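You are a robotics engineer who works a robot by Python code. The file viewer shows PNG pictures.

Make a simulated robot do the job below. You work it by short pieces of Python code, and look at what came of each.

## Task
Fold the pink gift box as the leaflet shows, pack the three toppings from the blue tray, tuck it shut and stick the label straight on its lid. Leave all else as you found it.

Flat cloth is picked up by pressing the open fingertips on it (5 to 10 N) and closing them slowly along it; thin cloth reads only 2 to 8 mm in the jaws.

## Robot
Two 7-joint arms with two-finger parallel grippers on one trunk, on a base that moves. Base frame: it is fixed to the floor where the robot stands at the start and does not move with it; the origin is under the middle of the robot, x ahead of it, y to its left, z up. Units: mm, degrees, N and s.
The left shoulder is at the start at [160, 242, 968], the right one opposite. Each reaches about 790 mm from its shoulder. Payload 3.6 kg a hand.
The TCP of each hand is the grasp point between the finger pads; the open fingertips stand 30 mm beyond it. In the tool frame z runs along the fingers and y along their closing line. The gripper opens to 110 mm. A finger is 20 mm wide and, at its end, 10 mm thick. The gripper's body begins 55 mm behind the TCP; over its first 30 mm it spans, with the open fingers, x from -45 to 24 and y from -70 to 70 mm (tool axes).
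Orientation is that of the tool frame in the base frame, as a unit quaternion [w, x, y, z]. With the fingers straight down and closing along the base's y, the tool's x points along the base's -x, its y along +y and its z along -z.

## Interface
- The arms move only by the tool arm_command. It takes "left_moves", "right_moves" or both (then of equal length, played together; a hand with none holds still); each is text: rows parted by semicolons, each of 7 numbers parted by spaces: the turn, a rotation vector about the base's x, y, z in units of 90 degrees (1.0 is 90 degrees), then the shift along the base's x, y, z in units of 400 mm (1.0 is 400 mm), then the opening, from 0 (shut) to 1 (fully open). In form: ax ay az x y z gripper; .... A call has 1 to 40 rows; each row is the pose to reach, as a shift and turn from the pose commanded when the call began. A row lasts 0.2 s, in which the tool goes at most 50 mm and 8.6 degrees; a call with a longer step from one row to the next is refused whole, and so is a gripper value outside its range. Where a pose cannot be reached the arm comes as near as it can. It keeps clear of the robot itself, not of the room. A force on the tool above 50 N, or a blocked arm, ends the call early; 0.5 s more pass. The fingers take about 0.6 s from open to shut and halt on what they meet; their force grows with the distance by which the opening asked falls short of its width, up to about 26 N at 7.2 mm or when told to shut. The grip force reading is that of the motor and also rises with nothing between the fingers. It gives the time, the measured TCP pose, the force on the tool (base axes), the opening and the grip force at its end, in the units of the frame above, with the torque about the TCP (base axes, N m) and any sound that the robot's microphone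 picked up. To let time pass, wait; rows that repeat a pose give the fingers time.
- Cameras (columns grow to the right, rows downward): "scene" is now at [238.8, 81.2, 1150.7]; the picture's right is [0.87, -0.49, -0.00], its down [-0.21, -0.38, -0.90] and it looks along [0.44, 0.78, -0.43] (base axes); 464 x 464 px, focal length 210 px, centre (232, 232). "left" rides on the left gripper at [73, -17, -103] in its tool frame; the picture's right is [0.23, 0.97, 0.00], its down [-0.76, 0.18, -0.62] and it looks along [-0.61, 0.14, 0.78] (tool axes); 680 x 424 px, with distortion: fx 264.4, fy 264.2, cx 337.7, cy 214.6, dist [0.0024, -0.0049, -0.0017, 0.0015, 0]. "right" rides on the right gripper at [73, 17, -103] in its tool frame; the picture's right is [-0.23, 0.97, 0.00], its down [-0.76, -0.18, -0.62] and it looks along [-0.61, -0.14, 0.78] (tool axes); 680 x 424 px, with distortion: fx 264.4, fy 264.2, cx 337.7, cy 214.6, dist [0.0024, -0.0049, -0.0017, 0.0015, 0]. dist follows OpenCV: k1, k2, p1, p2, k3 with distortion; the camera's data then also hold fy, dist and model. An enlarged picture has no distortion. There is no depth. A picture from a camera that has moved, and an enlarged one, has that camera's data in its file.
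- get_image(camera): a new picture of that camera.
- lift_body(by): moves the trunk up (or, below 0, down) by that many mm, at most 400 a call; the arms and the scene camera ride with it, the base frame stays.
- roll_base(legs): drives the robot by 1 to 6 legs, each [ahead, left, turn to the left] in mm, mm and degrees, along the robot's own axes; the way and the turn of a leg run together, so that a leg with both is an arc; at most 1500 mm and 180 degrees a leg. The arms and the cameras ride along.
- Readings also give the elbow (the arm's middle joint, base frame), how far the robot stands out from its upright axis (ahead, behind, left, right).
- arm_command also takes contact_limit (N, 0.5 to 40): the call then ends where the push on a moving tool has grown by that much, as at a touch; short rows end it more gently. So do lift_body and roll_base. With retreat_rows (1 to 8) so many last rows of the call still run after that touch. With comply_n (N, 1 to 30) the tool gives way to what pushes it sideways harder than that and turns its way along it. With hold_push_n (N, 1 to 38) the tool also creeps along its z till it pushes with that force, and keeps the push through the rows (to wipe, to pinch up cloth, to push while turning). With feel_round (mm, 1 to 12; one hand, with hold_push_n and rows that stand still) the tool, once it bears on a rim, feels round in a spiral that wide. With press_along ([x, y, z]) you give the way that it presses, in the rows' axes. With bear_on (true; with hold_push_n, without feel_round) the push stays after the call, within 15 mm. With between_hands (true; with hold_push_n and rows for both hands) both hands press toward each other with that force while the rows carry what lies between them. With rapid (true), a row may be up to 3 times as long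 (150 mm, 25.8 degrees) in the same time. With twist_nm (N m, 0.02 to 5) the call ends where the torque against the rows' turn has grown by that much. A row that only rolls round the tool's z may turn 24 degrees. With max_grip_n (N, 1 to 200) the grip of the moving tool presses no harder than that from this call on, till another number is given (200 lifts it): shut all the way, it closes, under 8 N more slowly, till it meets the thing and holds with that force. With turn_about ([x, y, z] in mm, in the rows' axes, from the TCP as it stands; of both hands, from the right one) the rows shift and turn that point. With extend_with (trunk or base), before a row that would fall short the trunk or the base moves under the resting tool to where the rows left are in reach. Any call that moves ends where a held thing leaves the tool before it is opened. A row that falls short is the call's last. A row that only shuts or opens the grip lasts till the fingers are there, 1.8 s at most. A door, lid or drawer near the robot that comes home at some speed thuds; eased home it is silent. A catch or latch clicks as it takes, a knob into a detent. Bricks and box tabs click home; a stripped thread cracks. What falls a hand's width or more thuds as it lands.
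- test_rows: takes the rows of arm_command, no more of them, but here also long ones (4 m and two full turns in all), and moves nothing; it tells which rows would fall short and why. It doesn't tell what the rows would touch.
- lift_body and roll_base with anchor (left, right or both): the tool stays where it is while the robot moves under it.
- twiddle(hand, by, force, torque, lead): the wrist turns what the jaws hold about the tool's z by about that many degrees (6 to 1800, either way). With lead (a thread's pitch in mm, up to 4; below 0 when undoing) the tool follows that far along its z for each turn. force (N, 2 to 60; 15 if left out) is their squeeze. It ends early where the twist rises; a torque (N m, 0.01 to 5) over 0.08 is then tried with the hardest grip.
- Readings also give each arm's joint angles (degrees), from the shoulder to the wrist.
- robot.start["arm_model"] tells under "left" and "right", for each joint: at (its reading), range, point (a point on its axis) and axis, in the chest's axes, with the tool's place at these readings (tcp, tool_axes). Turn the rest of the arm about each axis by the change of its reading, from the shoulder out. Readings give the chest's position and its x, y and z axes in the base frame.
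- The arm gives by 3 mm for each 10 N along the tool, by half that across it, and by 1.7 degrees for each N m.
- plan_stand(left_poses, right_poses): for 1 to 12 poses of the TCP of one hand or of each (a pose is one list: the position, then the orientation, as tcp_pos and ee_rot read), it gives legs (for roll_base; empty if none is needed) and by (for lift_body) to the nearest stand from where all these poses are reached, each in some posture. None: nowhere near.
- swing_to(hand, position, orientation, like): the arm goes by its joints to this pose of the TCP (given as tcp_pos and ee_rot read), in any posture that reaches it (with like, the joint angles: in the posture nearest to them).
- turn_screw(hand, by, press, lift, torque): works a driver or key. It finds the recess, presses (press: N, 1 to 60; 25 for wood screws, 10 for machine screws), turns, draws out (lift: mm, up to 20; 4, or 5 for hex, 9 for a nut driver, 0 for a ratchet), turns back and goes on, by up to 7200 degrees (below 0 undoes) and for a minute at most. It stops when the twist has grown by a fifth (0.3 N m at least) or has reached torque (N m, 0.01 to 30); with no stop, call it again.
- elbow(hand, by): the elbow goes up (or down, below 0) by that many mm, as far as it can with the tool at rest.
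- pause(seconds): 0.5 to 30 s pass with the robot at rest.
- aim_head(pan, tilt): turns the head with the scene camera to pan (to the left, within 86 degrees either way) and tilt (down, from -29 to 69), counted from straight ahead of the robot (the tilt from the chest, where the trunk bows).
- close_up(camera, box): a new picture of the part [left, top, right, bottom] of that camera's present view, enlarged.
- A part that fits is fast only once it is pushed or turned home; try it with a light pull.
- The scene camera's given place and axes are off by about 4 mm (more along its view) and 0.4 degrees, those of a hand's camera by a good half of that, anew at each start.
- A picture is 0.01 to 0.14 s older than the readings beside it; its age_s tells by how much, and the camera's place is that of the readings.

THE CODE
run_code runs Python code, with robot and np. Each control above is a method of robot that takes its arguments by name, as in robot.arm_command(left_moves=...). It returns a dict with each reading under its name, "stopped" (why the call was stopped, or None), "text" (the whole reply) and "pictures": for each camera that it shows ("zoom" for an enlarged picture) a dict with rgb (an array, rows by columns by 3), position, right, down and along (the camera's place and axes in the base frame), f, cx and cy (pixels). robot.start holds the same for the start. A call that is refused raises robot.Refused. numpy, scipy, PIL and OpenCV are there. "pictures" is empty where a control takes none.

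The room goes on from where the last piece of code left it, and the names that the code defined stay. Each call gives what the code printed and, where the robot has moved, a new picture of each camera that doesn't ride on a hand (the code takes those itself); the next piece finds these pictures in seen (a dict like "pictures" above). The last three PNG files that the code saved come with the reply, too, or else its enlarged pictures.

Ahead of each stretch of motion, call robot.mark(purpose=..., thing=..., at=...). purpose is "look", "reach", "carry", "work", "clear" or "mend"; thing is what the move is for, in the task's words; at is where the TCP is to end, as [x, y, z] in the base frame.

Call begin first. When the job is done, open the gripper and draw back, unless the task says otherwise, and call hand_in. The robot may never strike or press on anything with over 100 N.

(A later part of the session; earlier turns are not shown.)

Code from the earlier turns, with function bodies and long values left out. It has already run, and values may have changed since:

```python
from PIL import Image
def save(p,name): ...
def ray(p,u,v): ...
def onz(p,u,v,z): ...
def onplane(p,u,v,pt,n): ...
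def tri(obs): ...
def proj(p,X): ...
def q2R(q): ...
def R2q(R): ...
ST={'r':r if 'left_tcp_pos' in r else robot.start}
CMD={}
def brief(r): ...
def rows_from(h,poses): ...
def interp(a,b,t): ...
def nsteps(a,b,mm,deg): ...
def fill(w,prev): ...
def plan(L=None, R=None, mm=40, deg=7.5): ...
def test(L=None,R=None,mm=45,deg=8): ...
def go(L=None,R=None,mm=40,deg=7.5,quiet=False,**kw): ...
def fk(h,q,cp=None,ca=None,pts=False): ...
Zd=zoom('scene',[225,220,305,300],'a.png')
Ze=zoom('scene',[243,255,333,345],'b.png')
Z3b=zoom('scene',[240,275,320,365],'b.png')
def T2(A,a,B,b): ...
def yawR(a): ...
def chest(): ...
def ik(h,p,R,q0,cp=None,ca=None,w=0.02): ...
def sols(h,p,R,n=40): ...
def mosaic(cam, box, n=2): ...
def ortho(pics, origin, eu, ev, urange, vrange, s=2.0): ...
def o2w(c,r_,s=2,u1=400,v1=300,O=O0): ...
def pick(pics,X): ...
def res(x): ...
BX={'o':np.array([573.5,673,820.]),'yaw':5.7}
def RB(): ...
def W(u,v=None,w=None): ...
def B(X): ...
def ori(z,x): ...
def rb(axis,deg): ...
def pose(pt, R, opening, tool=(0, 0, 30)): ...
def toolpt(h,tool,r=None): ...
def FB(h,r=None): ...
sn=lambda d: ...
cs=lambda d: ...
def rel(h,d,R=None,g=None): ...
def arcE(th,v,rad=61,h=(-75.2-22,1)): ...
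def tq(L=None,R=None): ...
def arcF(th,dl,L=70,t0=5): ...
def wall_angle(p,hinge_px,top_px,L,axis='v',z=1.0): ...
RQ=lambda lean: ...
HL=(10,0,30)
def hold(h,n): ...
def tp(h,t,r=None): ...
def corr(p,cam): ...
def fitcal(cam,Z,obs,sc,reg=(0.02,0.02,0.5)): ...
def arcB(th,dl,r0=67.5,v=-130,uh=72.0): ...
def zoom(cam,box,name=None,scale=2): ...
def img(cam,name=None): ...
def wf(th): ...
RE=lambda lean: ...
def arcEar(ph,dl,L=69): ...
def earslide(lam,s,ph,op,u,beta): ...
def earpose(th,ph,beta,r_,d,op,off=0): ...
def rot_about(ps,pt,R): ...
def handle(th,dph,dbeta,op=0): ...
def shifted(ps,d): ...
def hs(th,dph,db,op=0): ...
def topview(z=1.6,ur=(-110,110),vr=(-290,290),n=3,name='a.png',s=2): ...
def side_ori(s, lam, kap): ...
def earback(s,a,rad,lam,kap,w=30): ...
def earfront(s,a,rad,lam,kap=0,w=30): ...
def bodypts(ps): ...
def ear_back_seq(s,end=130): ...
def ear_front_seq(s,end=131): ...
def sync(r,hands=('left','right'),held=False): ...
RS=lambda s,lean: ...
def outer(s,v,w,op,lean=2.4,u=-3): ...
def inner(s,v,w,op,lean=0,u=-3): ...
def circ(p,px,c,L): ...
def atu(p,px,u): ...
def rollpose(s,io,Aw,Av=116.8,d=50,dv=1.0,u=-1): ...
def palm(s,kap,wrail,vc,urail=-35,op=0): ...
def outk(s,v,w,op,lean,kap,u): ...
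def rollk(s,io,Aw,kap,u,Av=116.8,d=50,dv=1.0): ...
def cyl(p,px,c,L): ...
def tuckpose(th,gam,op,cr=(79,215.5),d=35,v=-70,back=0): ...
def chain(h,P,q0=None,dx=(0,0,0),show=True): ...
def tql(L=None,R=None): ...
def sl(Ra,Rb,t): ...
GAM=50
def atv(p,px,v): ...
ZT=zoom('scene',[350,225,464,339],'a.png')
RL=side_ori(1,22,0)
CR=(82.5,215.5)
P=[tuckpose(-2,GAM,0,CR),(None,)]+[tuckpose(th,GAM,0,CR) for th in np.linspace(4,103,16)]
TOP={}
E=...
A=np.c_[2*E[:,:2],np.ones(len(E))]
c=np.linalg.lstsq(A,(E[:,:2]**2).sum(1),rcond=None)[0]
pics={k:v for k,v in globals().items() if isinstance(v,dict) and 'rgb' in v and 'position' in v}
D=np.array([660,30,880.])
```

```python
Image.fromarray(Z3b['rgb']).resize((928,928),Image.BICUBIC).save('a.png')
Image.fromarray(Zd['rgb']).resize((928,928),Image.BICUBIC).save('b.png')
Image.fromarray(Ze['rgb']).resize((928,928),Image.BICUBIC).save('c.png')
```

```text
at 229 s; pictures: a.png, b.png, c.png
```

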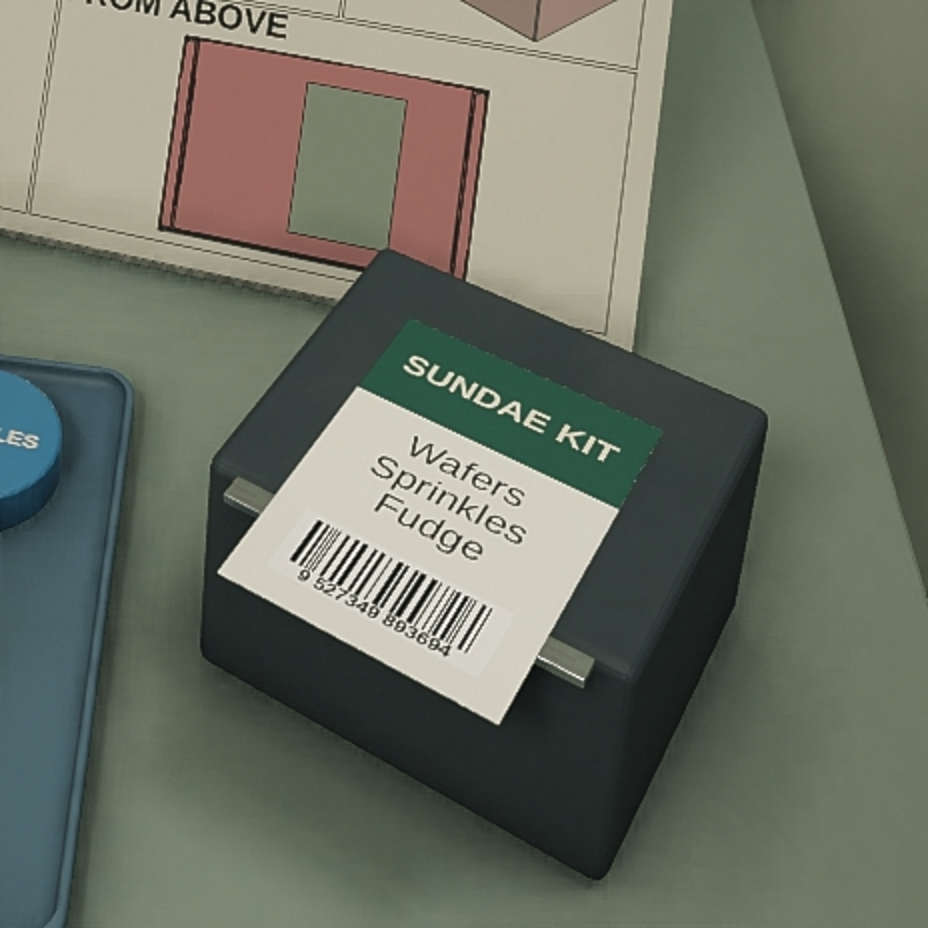

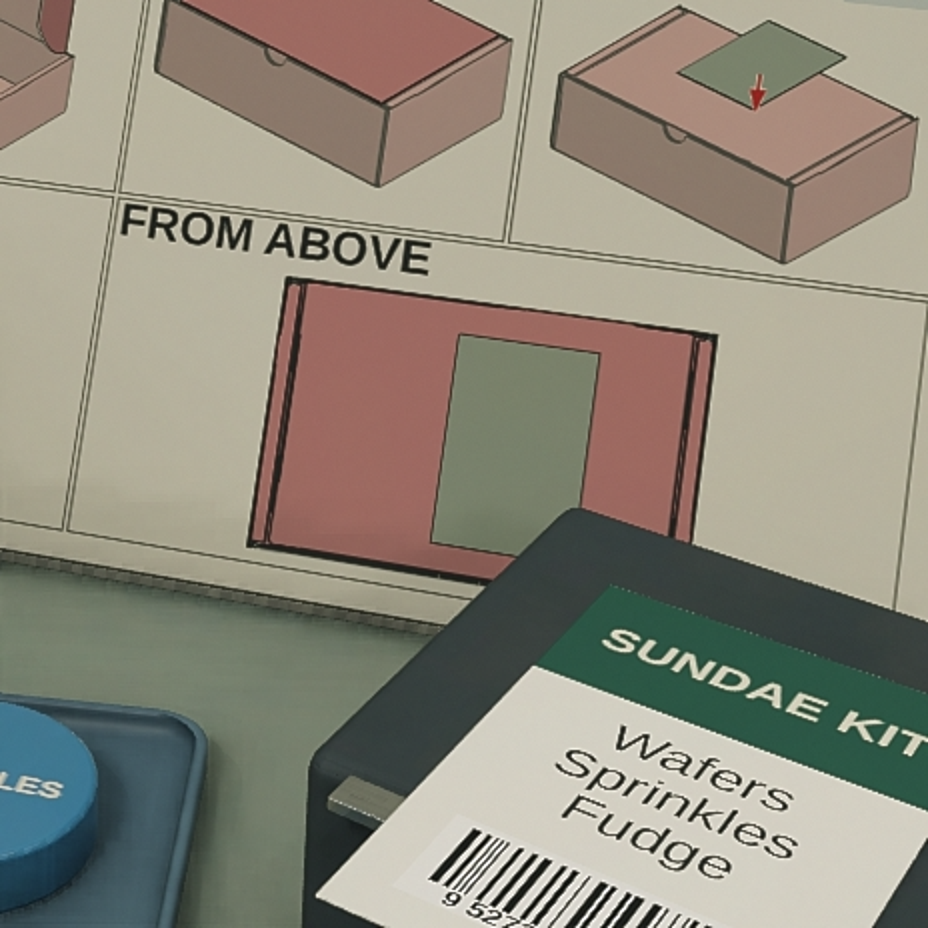

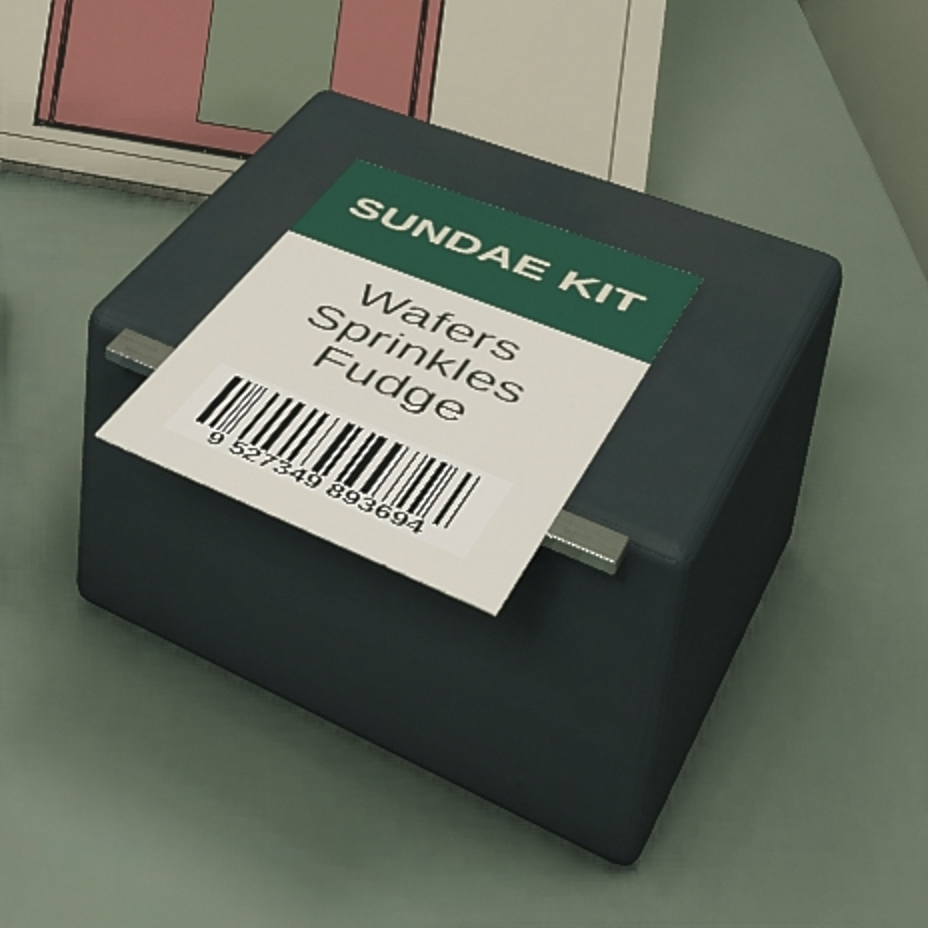

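```python
def dustpose(s,phi,psi,op,al=45,s0=39,r0=93,back=0,H=(77,72.5),hv=104.5):
    er=np.array([-sn(psi),0,cs(psi)]); en=np.array([-cs(psi),0,-sn(psi)]); es=cs(phi)*np.array([0,s,0.])+sn(phi)*en
    root=cs(al)*es+sn(al)*er; x=sn(al)*es-cs(al)*er
    return pose(np.array([H[0],s*hv,H[1]])+r0*er+s0*es+back*root,ori(-root,x),op)
KW=16
Rw=rb('w',4.5)*side_ori(-1,KW,0)
cw=TOP['wafers'][0]
def grip_at(c,R,op,w): return pose([c[0],c[1],w],R,op,(7,0,30))
prew=grip_at(cw+[0,-8,0],Rw,76,62)
a=tuckpose(68,GAM,56,CR,back=55)
P=[tuckpose(94,GAM,26,CR),tuckpose(80,GAM,44,CR,back=20),a]
mid=pose([8,-300,170],sl(a[1],Rw,0.6),70)
print(tql(R=P+[mid,prew,grip_at(cw,Rw,76,6)]))
sync(ST['r'],['left'])
L=[pose([-24,114,84],RL,66,HL),pose([-22,140,115],side_ori(1,28,0),55,HL),pose([-10,195,175],side_ori(1,40,0),40,HL)]
print(tql(L=L))
robot.mark(purpose='clear',thing='tuck flap of the pink gift box',at=list(a[0]))
r=go(R=P,quiet=True); print(r['stopped'])
robot.mark(purpose='reach',thing='fan wafers',at=list(grip_at(cw,Rw,76,6)[0]))
r=go(R=[interp(tuple(CMD['right']),mid,0.3),mid,prew],L=L,mm=42)
Zh=img('right','b.png')
Zt=zoom('scene',[150,170,330,350],'a.png')
```

```text
every row is in reach
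every row is in reach
None
t=235.8 stopped=None
 left p=[535.6, 877.7, 1024.6] z=[0.05, -0.64, -0.77] y=[1.0, 0.07, 0.01] F=[0.5, 0.7, -0.5] T=[-0.01, -0.01, 0.0] open=40.5 grip=0.1
 right p=[611.0, 203.2, 915.0] z=[-0.04, 0.27, -0.96] y=[-0.99, -0.13, 0.0] F=[-0.3, -0.1, -0.2] T=[-0.03, 0.02, 0.03] open=76.1 grip=0.0
  >left joints allow a turn about the tool's z of: [210.0, -230.0]
  >right joints allow a turn about the tool's z of: [230.0, -150.0]
at 236 s; pictures: scene, b.png, a.png
```

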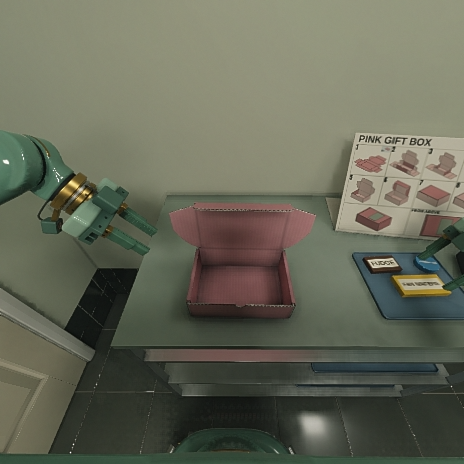

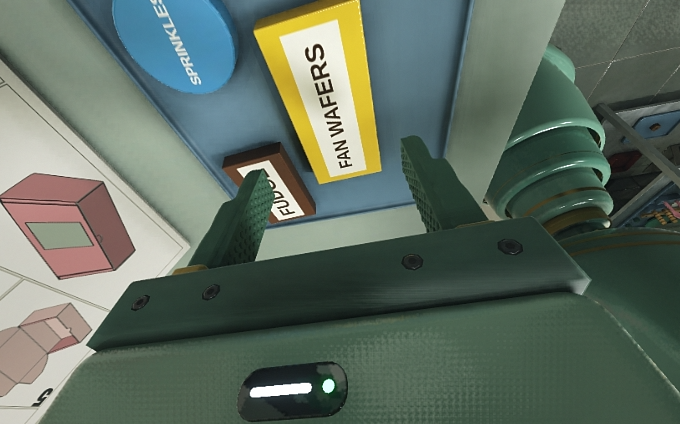

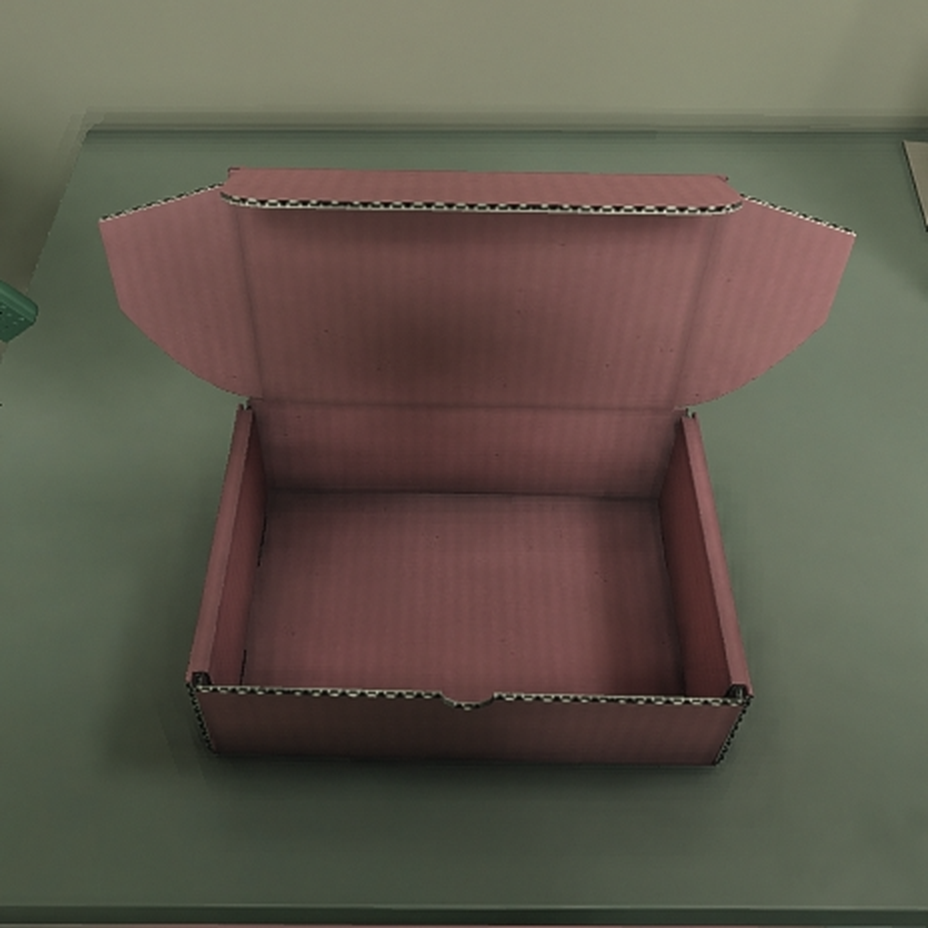

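```python
def zb(p,px,w): return B(onz(p,px[0],px[1],821+w)).round(1)
print('waf',[zb(Zh,px,16.5) for px in[(320,184),(381,171),(254,33),(356,-1)]])
print('tri',[B(tri([Zh,ZT],[a,(b[0]/2,b[1]/2)])).round(1) for a,b in[((320,184),(343,410)),((381,171),(443,565)),((254,33),(698,400))]] if 'tri' in globals() else '')
```

```text
waf [array([  48.2, -395.6,   16.5]), array([  -5.7, -400.4,   16.5]), array([  59. , -515.8,   16.5]), array([   5.1, -521.2,   16.5])]
Traceback (most recent call last):
  File "code123", line 3, in <module>
    print('tri',[B(tri([Zh,ZT],[a,(b[0]/2,b[1]/2)])).round(1) for a,b in[((320,184),(343,410)),((381,171),(443,565)),((254,33),(698,400))]] if 'tri' in globals() else '')
                   ~~~^^^^^^^^^^^^^^^^^^^^^^^^^^^^^
TypeError: tri() takes 1 positional argument but 2 were given
at 236 s; pictures: none, as the robot has not moved
```

```python
h2=lambda px:(px[0]/2,px[1]/2)
print('front bottom',zb(Zt,h2((214,753)),-0.5),zb(Zt,h2((717,766)),-0.5))
print('floor back',zb(Zt,h2((270,490)),2),zb(Zt,h2((657,499)),2))
print('wall tops outer L',zb(Zt,h2((187,683)),72),zb(Zt,h2((238,408)),72),' R',zb(Zt,h2((754,694)),72),zb(Zt,h2((696,416)),72))
print('wall tops inner L',zb(Zt,h2((210,673)),72),zb(Zt,h2((251,412)),72),' R',zb(Zt,h2((729,683)),72),zb(Zt,h2((681,418)),72))
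print('front top',zb(Zt,h2((230,689)),71),zb(Zt,h2((710,701)),71))
print('crease',cyl(Zt,(229,168),(74,1),216),cyl(Zt,(727,177),(74,1),216))
print('tip',cyl(Zt,(480,208),(81,215.5),66))
```

```text
front bottom [-75.5 114.8  -0.5] [ -71.  -114.2   -0.5]
floor back [ 70.1 110.1   2. ] [  73.8 -102.2    2. ]
wall tops outer L [-77.7 115.6  72. ] [ 69.3 119.2  72. ]  R [ -71.9 -115.2   72. ] [  74.6 -111.1   72. ]
wall tops inner L [-72.9 107.   72. ] [ 67.  112.2  72. ]  R [ -67.6 -105.8   72. ] [  72.9 -103.4   72. ]
front top [-79.   97.8  71. ] [-75.2 -97.2  71. ]
crease [[77.0, 106.6, 217.0], [281.6, 162.0, 60.7]] [[80.4, -98.8, 216.9], [280.0, -158.8, 65.8]]
tip [[21.7, 3.1, 244.5], [121.5, 1.0, 163.4]]
at 236 s; pictures: none, as the robot has not moved
```

```python
cw=np.array([26.7,-458.5,16.5]); Rw=rb('w',5.0)*side_ori(-1,KW,0)
r=go(R=[grip_at(cw,Rw,72,25),grip_at(cw,Rw,70,7)],mm=[25,10],quiet=True); print(r['stopped'],FB('right'),toolpt('right',HL))
r=go(R=[grip_at(cw,Rw,0,7)],max_grip_n=12)
Zh=img('right','b.png')
```

```text
None [-0.1 -0.2  0.9] [  26.6 -460.4    8.8]
t=239.1 stopped=None
 left p=[535.7, 877.7, 1024.6] z=[0.05, -0.64, -0.77] y=[1.0, 0.07, 0.01] F=[0.1, -0.3, -0.4] T=[-0.02, -0.02, 0.04] open=40.5 grip=0.1
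 right p=[608.6, 213.5, 861.4] z=[-0.04, 0.28, -0.96] y=[-0.99, -0.14, 0.0] F=[-0.6, 0.0, -0.9] T=[-0.02, 0.0, 0.01] open=53.9 grip=12.2
  >right joints allow a turn about the tool's z of: [230.0, -140.0]
at 239 s; pictures: scene, b.png
```

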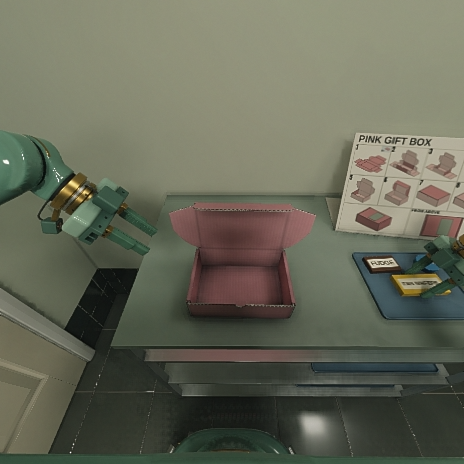

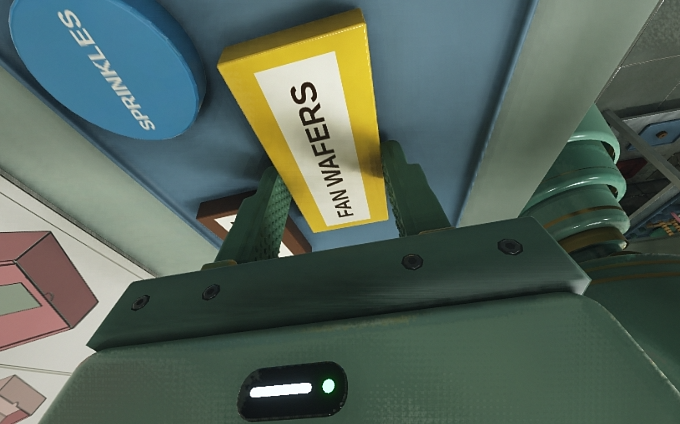

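```python
TOPW={k:(W(v[0]),v[1]+BX['yaw']) for k,v in TOP.items()}
BX['o']=W(-1.2,2.5,0); BX['yaw']+=1.3; print(BX)
Rp=rb('v',-KW)*RS(-1,0)
Rg=CMD['right'][1]
c0=B(CMD['right'][0]+Rg.apply((7,0,30))); print(c0)
P=[grip_at(c0,Rg,0,30),grip_at([5,-410],sl(Rg,Rp,0.15),0,70),grip_at([-12,-290],sl(Rg,Rp,0.5),0,102),grip_at([-16,-140],sl(Rg,Rp,0.9),0,108),grip_at([-10,10],Rp,0,106),grip_at([-5,54],Rp,0,92),grip_at([-4,55],Rp,0,60),grip_at([2,55],Rp,0,22)]
print(tq(R=P))
robot.mark(purpose='carry',thing='fan wafers',at=list(grip_at([3,55],Rp,0,5)[0]))
r=go(R=P,mm=[25,40,45,45,45,35,30,25])
Zh=img('right','b.png')
Zt=zoom('scene',[150,170,330,350],'a.png')
```

```text
{'o': array([556.3, 673.5, 821. ]), 'yaw': 4.4}
[  17.4 -461.5    7. ]
every row is in reach
t=244.2 stopped=None
 left p=[535.7, 878.1, 1024.6] z=[0.05, -0.64, -0.77] y=[1.0, 0.07, 0.01] F=[-0.9, -0.6, -0.1] T=[-0.01, 0.0, 0.01] open=40.5 grip=0.1
 right p=[551.2, 728.8, 874.8] z=[0.28, 0.03, -0.96] y=[-0.08, 1.0, 0.0] F=[-1.2, -1.0, -1.6] T=[0.01, 0.03, -0.02] open=53.8 grip=12.3
  >right joints allow a turn about the tool's z of: [40.0, -300.0]
at 244 s; pictures: scene, b.png, a.png
```

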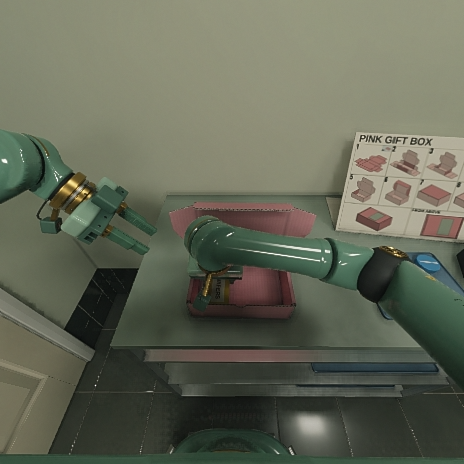

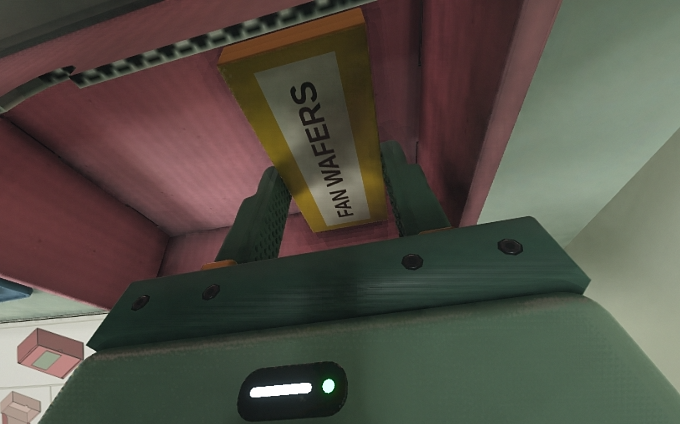

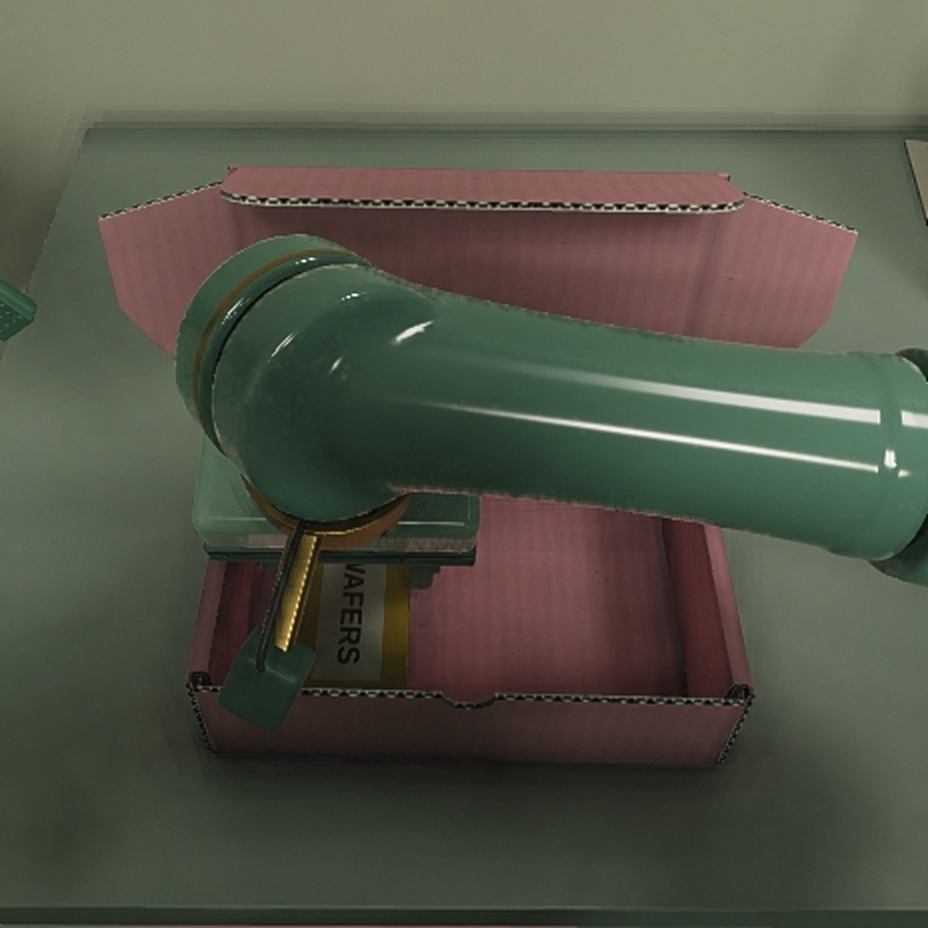

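```python
print([zb(Zh,px,31.5) for px in[(218,64),(365,20),(313,233),(388,220)]])
r=go(R=[grip_at([4,55],Rp,0,10)],quiet=True)
r=go(R=[grip_at([4,55],Rp,0,2)],mm=3,contact_limit=3,quiet=True); print(r['stopped'],FB('right'),toolpt('right',(7,0,30)))
Zh=img('right','b.png')
print([zb(Zh,px,14.8) for px in[(218,64),(365,20),(313,233),(388,220)]])
```

```text
[array([-59.3,  26.2,  31.5]), array([-59.9,  81. ,  31.5]), array([63.7, 25.5, 31.5]), array([64.2, 81. , 31.5])]
stopped in row 3 (right hand): the force on the tool changed by as much as was asked; the commanded pose now lies on the row's line, as far along as the tool got [-1.  -0.5 -0.4] [ 2.  56.9  6.1]
[array([-57.3,  28.4,  14.8]), array([-58. ,  83. ,  14.8]), array([64.7, 28.1, 14.8]), array([65. , 83.2, 14.8])]
at 246 s; pictures: scene, b.png
```

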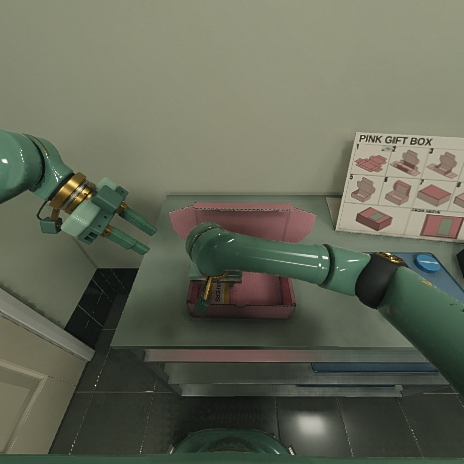

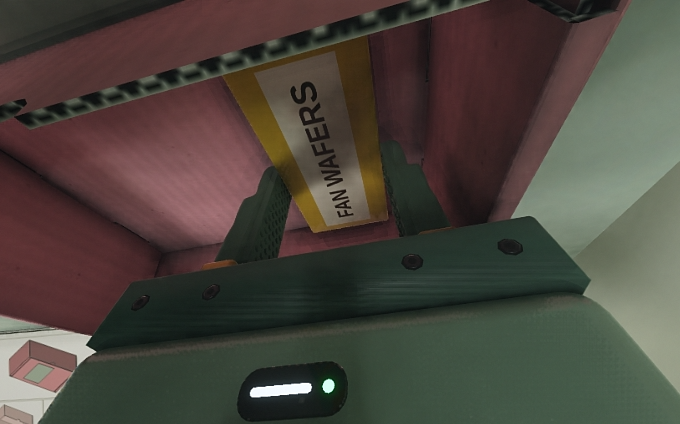

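```python
cf=B(TOPW['fudge'][0]); yf=TOPW['fudge'][1]-BX['yaw']; print(cf,yf)
KF=24
Rf=rb('w',yf)*rb('v',-KF)*RS(-1,0)
c0=B(CMD['right'][0]+CMD['right'][1].apply((7,0,30)))
robot.mark(purpose='clear',thing='fan wafers',at=list(grip_at([-16,45],Rp,66,90)[0]))
r=go(R=[grip_at(c0,Rp,64,c0[2]),(None,),grip_at([-4,54],Rp,66,40),grip_at([-16,45],Rp,66,88)],mm=30,quiet=True); print(r['stopped'])
P=[grip_at([-18,-20],Rp,72,105),grip_at([-10,-150],sl(Rp,Rf,0.4),85,105),grip_at([30,-300],sl(Rp,Rf,0.8),98,90),grip_at(cf+[-12,0,0],Rf,100,55)]
print(tq(R=P))
robot.mark(purpose='reach',thing='fudge',at=list(grip_at(cf,Rf,96,7)[0]))
r=go(R=P,mm=45)
Zh=img('right','b.png')
Zt=zoom('scene',[150,170,330,350],'a.png')
```

```text
[  81.5 -396.8   16.5] 5.63055661511541
None
every row is in reach
t=250.9 stopped=None
 left p=[535.7, 877.8, 1024.5] z=[0.05, -0.64, -0.77] y=[1.0, 0.07, 0.01] F=[-0.1, 0.5, 1.0] T=[0.01, 0.03, -0.02] open=40.5 grip=0.0
 right p=[651.7, 279.2, 907.8] z=[0.41, 0.06, -0.91] y=[-0.17, 0.99, -0.01] F=[-0.1, -0.2, -0.5] T=[-0.04, -0.02, 0.01] open=99.6 grip=0.2
  >right joints allow a turn about the tool's z of: [120.0, -220.0]
at 251 s; pictures: scene, b.png, a.png
```

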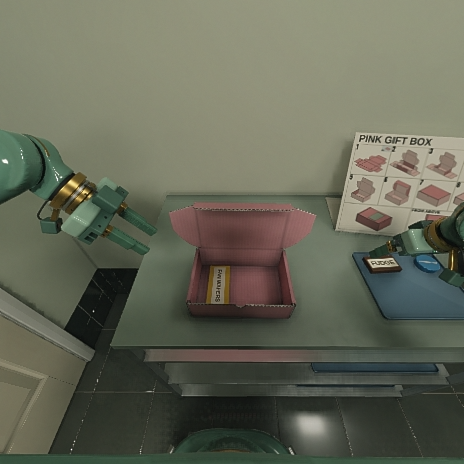

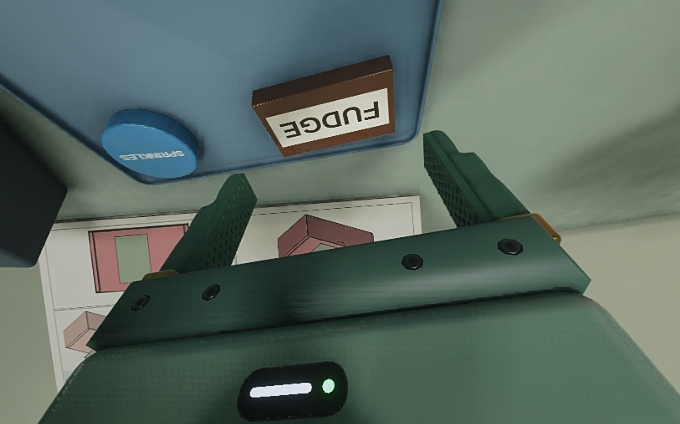

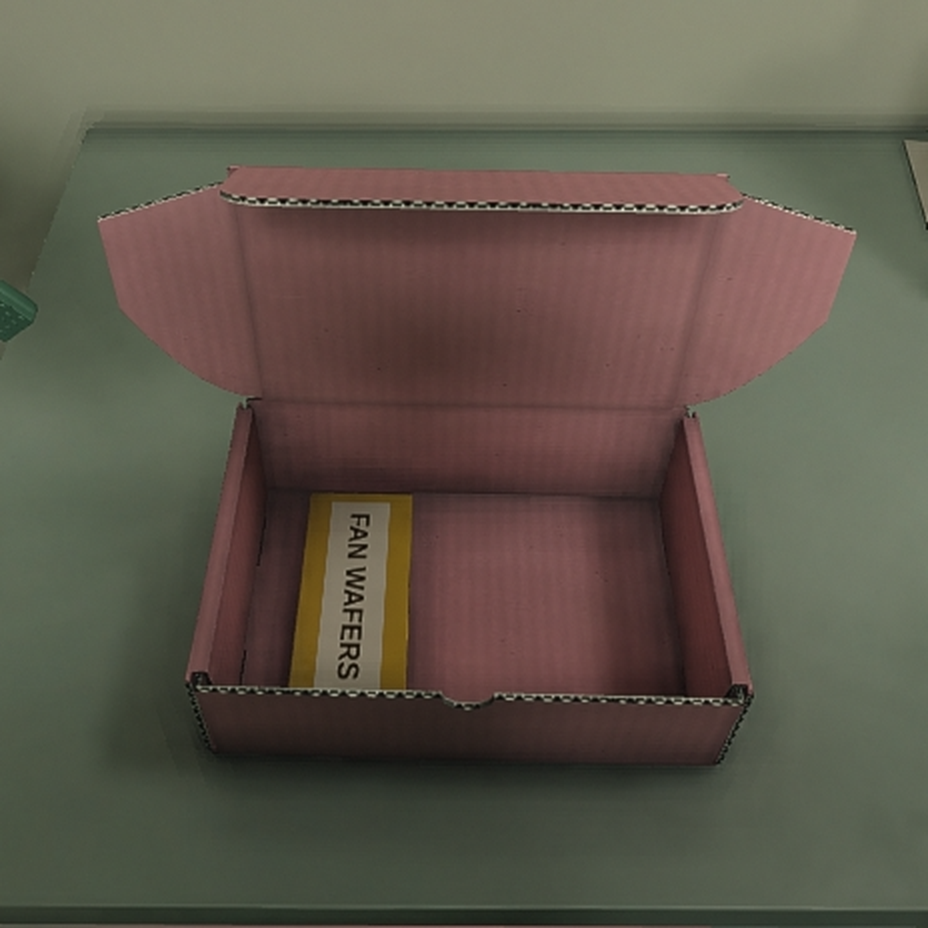

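```python
Q=np.array([zb(Zh,px,16.5) for px in[(252,106),(393,70),(395,132),(284,156)]]); print(Q,Q.mean(0))
print('rim',[zb(Zh,px,7) for px in[(432,50),(421,100),(437,50),(426,100)]])
print('wafers in box',[zb(Zt,h2(px),14.8) for px in[(311,493),(412,495),(290,685),(407,688)]])
E=np.array([zb(Zh,px,16.5) for px in[(101,140),(112,126),(140,123),(175,135),(196,160),(185,176),(150,178),(115,162)]])
A=np.c_[2*E[:,:2],np.ones(len(E))]; c=np.linalg.lstsq(A,(E[:,:2]**2).sum(1),rcond=None)[0]; print('spr',c[:2],np.sqrt(c[2]+c[0]**2+c[1]**2),B(TOPW['sprinkles'][0]))
print(toolpt('right',(7,0,30)))
```

```text
[[  63.  -444.3   16.5]
 [  54.9 -359.6   16.5]
 [ 103.3 -354.8   16.5]
 [ 111.  -438.9   16.5]] [  83.  -399.4   16.5]
rim [array([  53.4, -336. ,    7. ]), array([  87. , -336.8,    7. ]), array([  53.9, -333.2,    7. ]), array([  87.7, -333.3,    7. ])]
wafers in box [array([62.7, 81.4, 14.8]), array([62.6, 27.4, 14.8]), array([-45.7,  80.7,  14.8]), array([-45.9,  26.5,  14.8])]
spr [  89.5 -529.8] 29.691747326770365 [  86.2 -522.4   16.5]
[  70.8 -400.1   56.6]
at 251 s; pictures: none, as the robot has not moved
```

```python
cf=np.array([81.3,-397,16.5])
r=go(R=[grip_at(cf+[-3,0,0],Rf,95,24),grip_at(cf,Rf,94,6.5)],mm=[25,10],quiet=True); print(r['stopped'],FB('right'),toolpt('right',HL))
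r=go(R=[grip_at(cf,Rf,0,6.5)],max_grip_n=12,quiet=True); print(r['right_opening'],r['right_gripper_force'],FB('right'))
assert 80<r['right_opening']<88
Rq=rb('v',-KF)*RS(-1,0)
P=[grip_at(cf+[-3,2,0],Rf,0,30),grip_at([55,-340],sl(Rf,Rq,0.2),0,72),grip_at([10,-220],sl(Rf,Rq,0.6),0,100),grip_at([-8,-100],Rq,0,102),grip_at([-6,-42],Rq,0,88),grip_at([10,-40],Rq,0,55),grip_at([32,-40],Rq,0,20),grip_at([35,-40],Rq,0,10)]
print(tq(R=P))
robot.mark(purpose='carry',thing='fudge',at=list(grip_at([35,-40],Rq,0,5)[0]))
r=go(R=P,mm=[25,40,45,45,35,30,25,12])
Zh=img('right','b.png')
```

```text
None [ 0.1  0.3 -1.2] [  79.6 -399.     5.6]
84.6 10.4 [1.2 0.2 1.2]
every row is in reach
t=256.7 stopped=None
 left p=[535.8, 877.9, 1024.5] z=[0.05, -0.64, -0.77] y=[1.0, 0.07, 0.01] F=[0.6, -0.7, -1.0] T=[-0.02, -0.03, -0.01] open=40.5 grip=0.1
 right p=[589.7, 635.9, 861.8] z=[0.4, 0.03, -0.91] y=[-0.07, 1.0, -0.01] F=[0.1, -0.4, -0.5] T=[-0.01, 0.0, -0.04] open=84.6 grip=10.2
  >right joints allow a turn about the tool's z of: [90.0, -300.0]
at 257 s; pictures: scene, b.png
```

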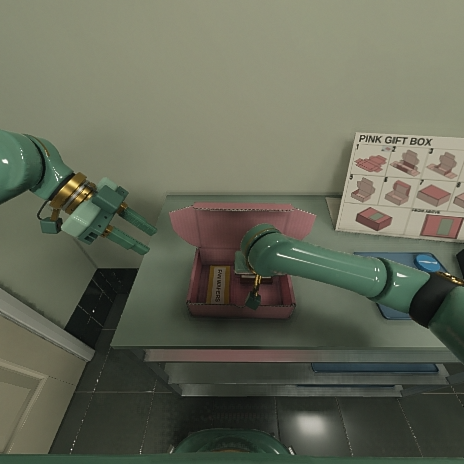

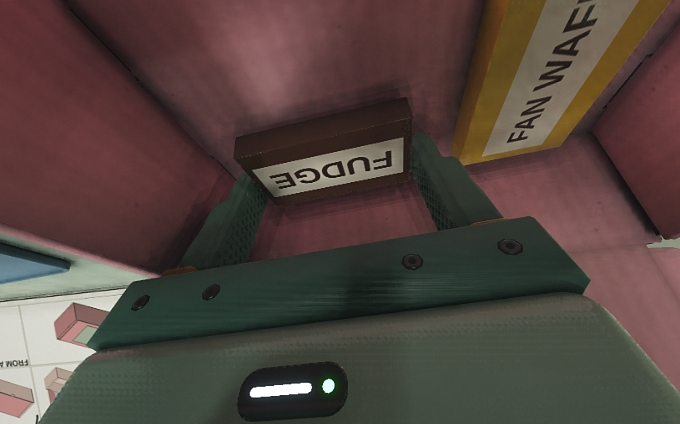

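```python
r=go(R=[grip_at([35,-40],Rq,0,1)],mm=3,contact_limit=3,quiet=True); print(r['stopped'],FB('right'),toolpt('right',(7,0,30)))
c0=B(CMD['right'][0]+CMD['right'][1].apply((7,0,30)))
robot.mark(purpose='clear',thing='fudge',at=list(grip_at([-6,-42],Rq,94,88)[0]))
r=go(R=[grip_at(c0,Rq,94,c0[2]),(None,),grip_at([22,-40],Rq,94,36),grip_at([-6,-42],Rq,92,88)],mm=32,quiet=True); print(r['stopped'])
KS=16; cs_=np.array([87,-523.5,16.5]); Rs_=rb('w',10)*rb('v',-KS)*RS(-1,0)
P=[grip_at([-6,-130],sl(Rq,Rs_,0.2),88,104),grip_at([20,-300],sl(Rq,Rs_,0.6),80,100),grip_at([62,-470],Rs_,76,76),grip_at(cs_+[-10,0,0],Rs_,76,52)]
print(tq(R=P))
robot.mark(purpose='reach',thing='sprinkles',at=list(grip_at(cs_,Rs_,72,7)[0]))
r=go(R=P,mm=45)
Zh=img('right','b.png')
Zt=zoom('scene',[150,170,330,350],'a.png')
```

```text
stopped in row 3 (right hand): the force on the tool changed by as much as was asked; the commanded pose now lies on the row's line, as far along as the tool got [ 0.4  0.3 -0.2] [ 35.1 -40.6   6.6]
None
every row is in reach
t=262.7 stopped=None
 left p=[535.6, 878.0, 1024.6] z=[0.05, -0.64, -0.77] y=[1.0, 0.07, 0.01] F=[0.4, -0.2, 0.4] T=[0.02, -0.02, 0.01] open=40.5 grip=0.0
 right p=[672.5, 158.0, 903.3] z=[0.27, 0.07, -0.96] y=[-0.24, 0.97, -0.0] F=[0.8, -0.4, -0.8] T=[-0.01, 0.01, -0.02] open=76.8 grip=0.0
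  >right joints allow a turn about the tool's z of: [150.0, -190.0]
at 263 s; pictures: scene, b.png, a.png
```

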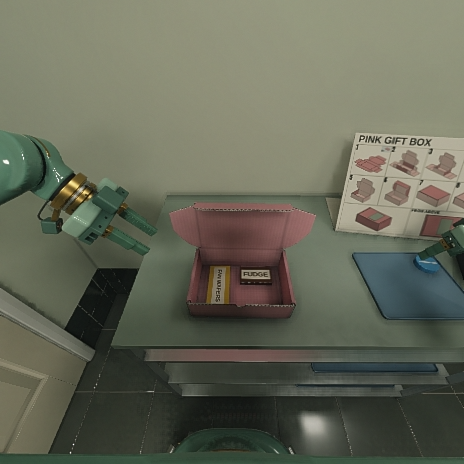

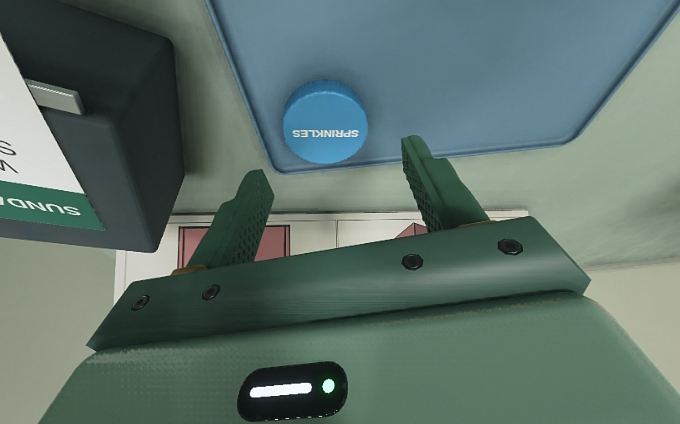

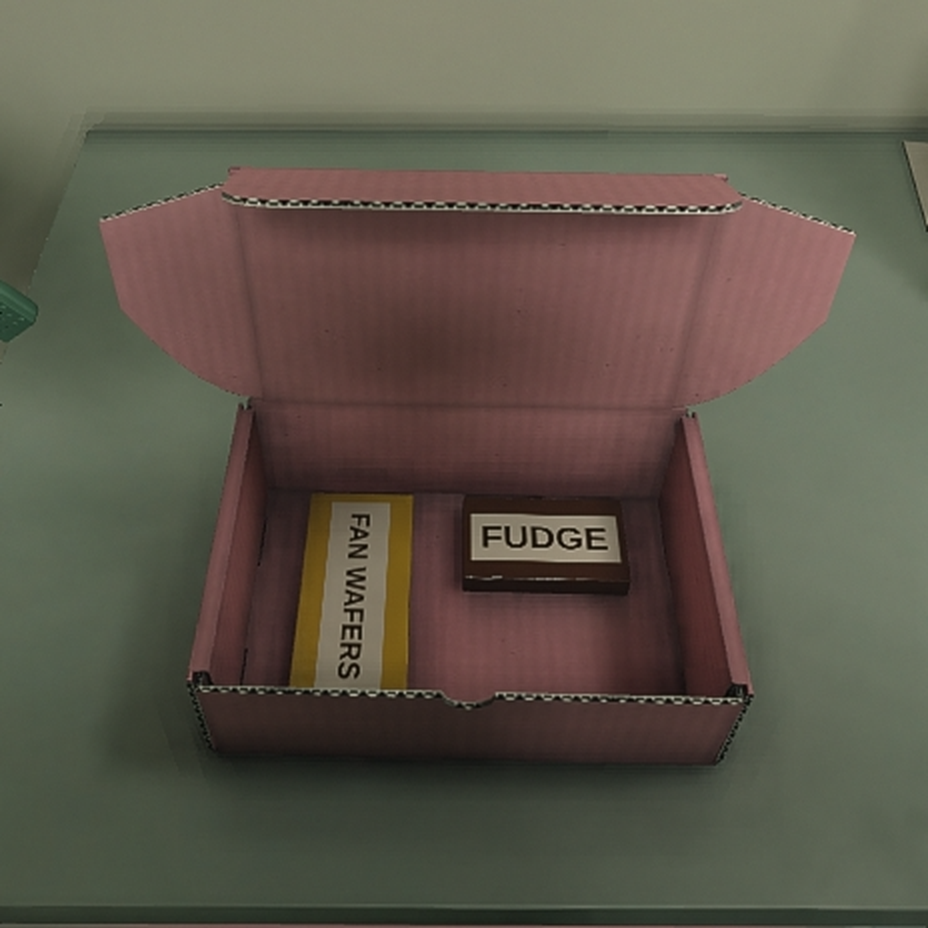

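```python
ZhD=Zh
Zs=zoom('right',[260,65,400,175],'b.png',1.5)
print(Zs['rgb'].shape)
E=np.array([zb(Zh,px,16.5) for px in[(283,128),(291,106),(325,90),(356,102),(367,128),(355,152),(326,163),(296,152)]])
A=np.c_[2*E[:,:2],np.ones(len(E))]; c=np.linalg.lstsq(A,(E[:,:2]**2).sum(1),rcond=None)[0]; print('spr',c[:2],np.sqrt(c[2]+c[0]**2+c[1]**2))
print(toolpt('right',(7,0,30)))
print('rim',[zb(Zh,px,7) for px in[(250,110),(265,148),(254,110)]])
print('fudge in box',[zb(Zt,h2(px),14.8) for px in[(464,496),(621,499),(463,577),(630,581)]])
print('disp',[zb(Zh,px,72) for px in[(112,113),(156,250)]],[zb(Zh,px,-1) for px in[(173,42),(185,172)]])
```

```text
(423, 680, 3)
spr [  89.7 -528.5] 27.672386270658233
[  78.  -522.7   51.5]
rim [array([  75.9, -575.5,    7. ]), array([ 107. , -574.6,    7. ]), array([  76.2, -573. ,    7. ])]
fudge in box [array([63. , -0.2, 14.8]), array([ 63. , -83.7,  14.8]), array([13.6,  0.5, 14.8]), array([ 13.2, -83. ,  14.8])]
disp [array([  32.4, -603.6,   72. ]), array([ 131.7, -649. ,   72. ])] [array([  37.4, -606.1,   -1. ]), array([ 131.6, -649.3,   -1. ])]
at 263 s; pictures: b.png
```

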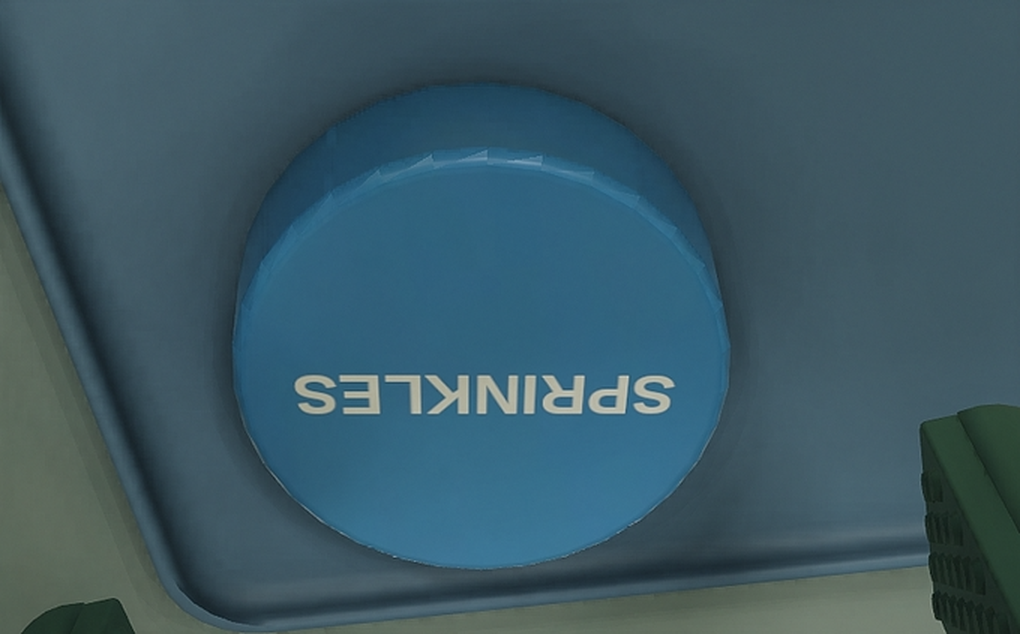

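```python
cs_=np.array([83,-528.3,16.5])
r=go(R=[grip_at(cs_+[-2,0,0],Rs_,68,26),grip_at(cs_,Rs_,66,6.5)],mm=[26,10],quiet=True); print(r['stopped'],FB('right'),toolpt('right',HL))
r=go(R=[grip_at(cs_,Rs_,0,6.5)],max_grip_n=12,quiet=True); print(r['right_opening'],r['right_gripper_force'],FB('right'))
assert 50<r['right_opening']<58
Rq=rb('v',-KS)*RS(-1,0)
P=[grip_at(cs_+[-4,3,0],Rs_,0,32),grip_at([55,-460],sl(Rs_,Rq,0.2),0,72),grip_at([5,-260],sl(Rs_,Rq,0.6),0,100),grip_at([-22,-100],Rq,0,100),grip_at([-27,-44],Rq,0,84),grip_at([-27,-41],Rq,0,40),grip_at([-27,-41],Rq,0,11)]
print(tq(R=P))
robot.mark(purpose='carry',thing='sprinkles',at=list(grip_at([-27,-41],Rq,0,5)[0]))
r=go(R=P,mm=[26,42,46,46,35,25,15])
Zh=img('right','b.png')
```

```text
None [-2.4  0.2  6.3] [  80.4 -528.8    8.2]
54.4 10.2 [-0.6 -4.1  6.4]
every row is in reach
t=269.5 stopped=None
 left p=[536.1, 878.1, 1024.9] z=[0.05, -0.64, -0.77] y=[1.0, 0.07, 0.01] F=[-0.1, 0.7, -0.1] T=[-0.02, -0.01, -0.01] open=40.5 grip=0.1
 right p=[531.4, 631.3, 862.7] z=[0.28, 0.02, -0.96] y=[-0.08, 1.0, -0.0] F=[-0.5, 0.1, 0.0] T=[0.0, 0.04, 0.02] open=54.2 grip=12.6
  >right joints allow a turn about the tool's z of: [40.0, -300.0]
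at 270 s; pictures: scene, b.png
```

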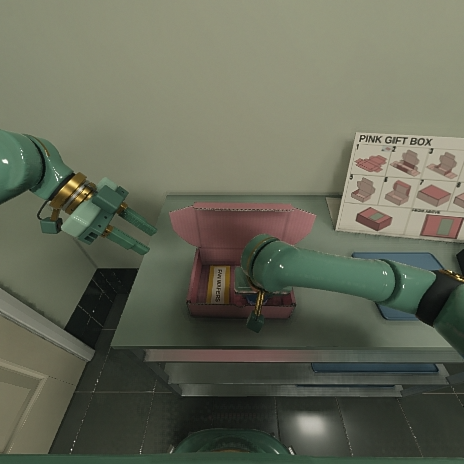

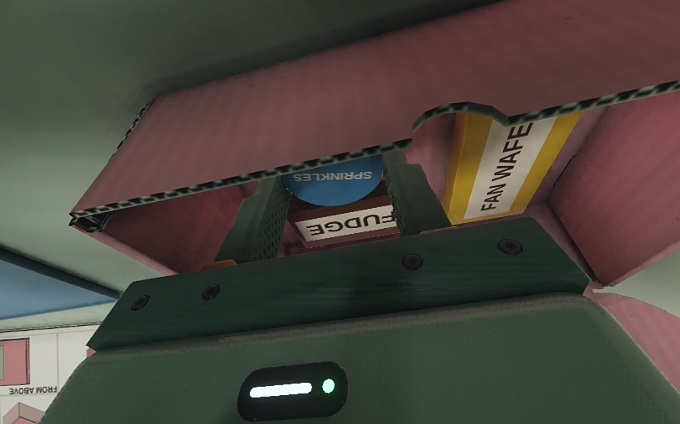

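```python
r=go(R=[grip_at([-27,-41],Rq,0,1)],mm=3,contact_limit=3,quiet=True); print(r['stopped'],FB('right'),toolpt('right',(7,0,30)))
import copy
def plist(p): return list(map(float,p[0]))+list(map(float,R2q(p[1])))
path=[(0,-2),(30,-2),(60,-2),(92,0),(92,25),(92,50)]
for al in(45,):
    PL=[dustpose(1,f,ps,0,al) for f,ps in path]; PR=[dustpose(-1,f,ps,0,al) for f,ps in path]
    print(robot.plan_stand(left_poses=[plist(p) for p in PL],right_poses=[plist(p) for p in PR])['text'])
    for p in PL: print(B(p[0]-p[1].apply([0,0,190])).round())
print(tql(L=[dustpose(1,0,-2,30,back=45)]+[dustpose(1,f,ps,0) for f,ps in path]))
cp,ca=chest(); print(B(np.array(cp)+np.array(ca).T@[19.3,-241.9,0]),B(np.array(cp)+np.array(ca).T@[19.3,241.9,0]))
```

```text
stopped in row 4 (right hand): the force on the tool changed by as much as was asked; the commanded pose now lies on the row's line, as far along as the tool got [-0.1 -0.3 -1.1] [-25.8 -41.3   6.6]
legs: []
by: 100.0
[ 86. 299. 321.]
[-12. 273. 324.]
[-83. 202. 327.]
[-117.   98.  321.]
[-204.   98.  216.]
[-238.   98.   83.]
left hand would fall short: row 7 (row 7: the arm would meet the robot's body; short by 50.0 mm and 25.0 degrees; another posture of the arm reaches the last pose; with extend_with the robot looks for a place from which the rows are in reach)
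[-364.7 -227.7  331.5] [-375.1  256.1  331.5]
at 271 s; pictures: scene
```

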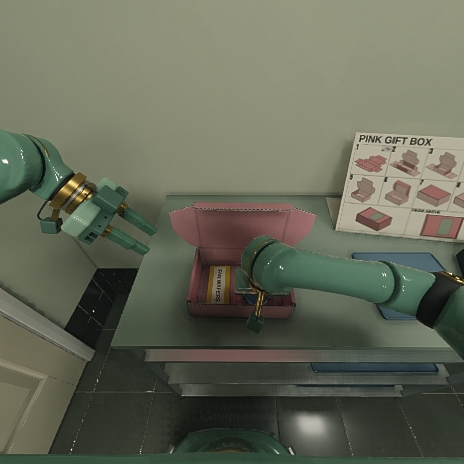

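```python
AL=48
path=[(0,-2),(15,-2),(30,-2),(45,-2),(60,-2),(75,-2),(94,0),(94,12),(94,25),(94,38),(94,51)]
def dpath(s,d): return [shifted(p,d) for p in [dustpose(s,0,-2,30,AL,back=45)]+[dustpose(s,f,ps,0,AL) for f,ps in path]+[dustpose(s,94,51,14,AL,back=40)]]
for d in[(60,0,0),(90,0,0),(120,0,0),(150,0,0),(90,0,60),(120,0,60),(90,0,-60),(120,0,-60)]:
    L=[tuple(CMD['left'])]*2+dpath(1,d); Rr=[grip_at([-30,-45],Rq,66,100),shifted(dustpose(-1,0,-2,30,AL,back=60),[-90+d[0],0,d[2]])]+dpath(-1,d)
    print(d,tql(L=L,R=Rr)[:420])
```

```text
(60, 0, 0) every row is in reach
(90, 0, 0) every row is in reach
(120, 0, 0) every row is in reach
(150, 0, 0) left hand would fall short: row 3, 4 (row 3: the arm is stretched; short by 11.0 mm and 0.0 degrees; another posture of the arm reaches the last pose; with extend_with the robot looks for a place from which the rows are in reach)
right hand would fall short: row 3 (row 3: the arm is stretched; short by 6.0 mm and 0.0 degrees; another posture of the arm reaches the last pose; with extend_with the robot looks for a pla
(90, 0, 60) every row is in reach
(120, 0, 60) every row is in reach
(90, 0, -60) every row is in reach
(120, 0, -60) every row is in reach
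at 271 s; pictures: scene
```

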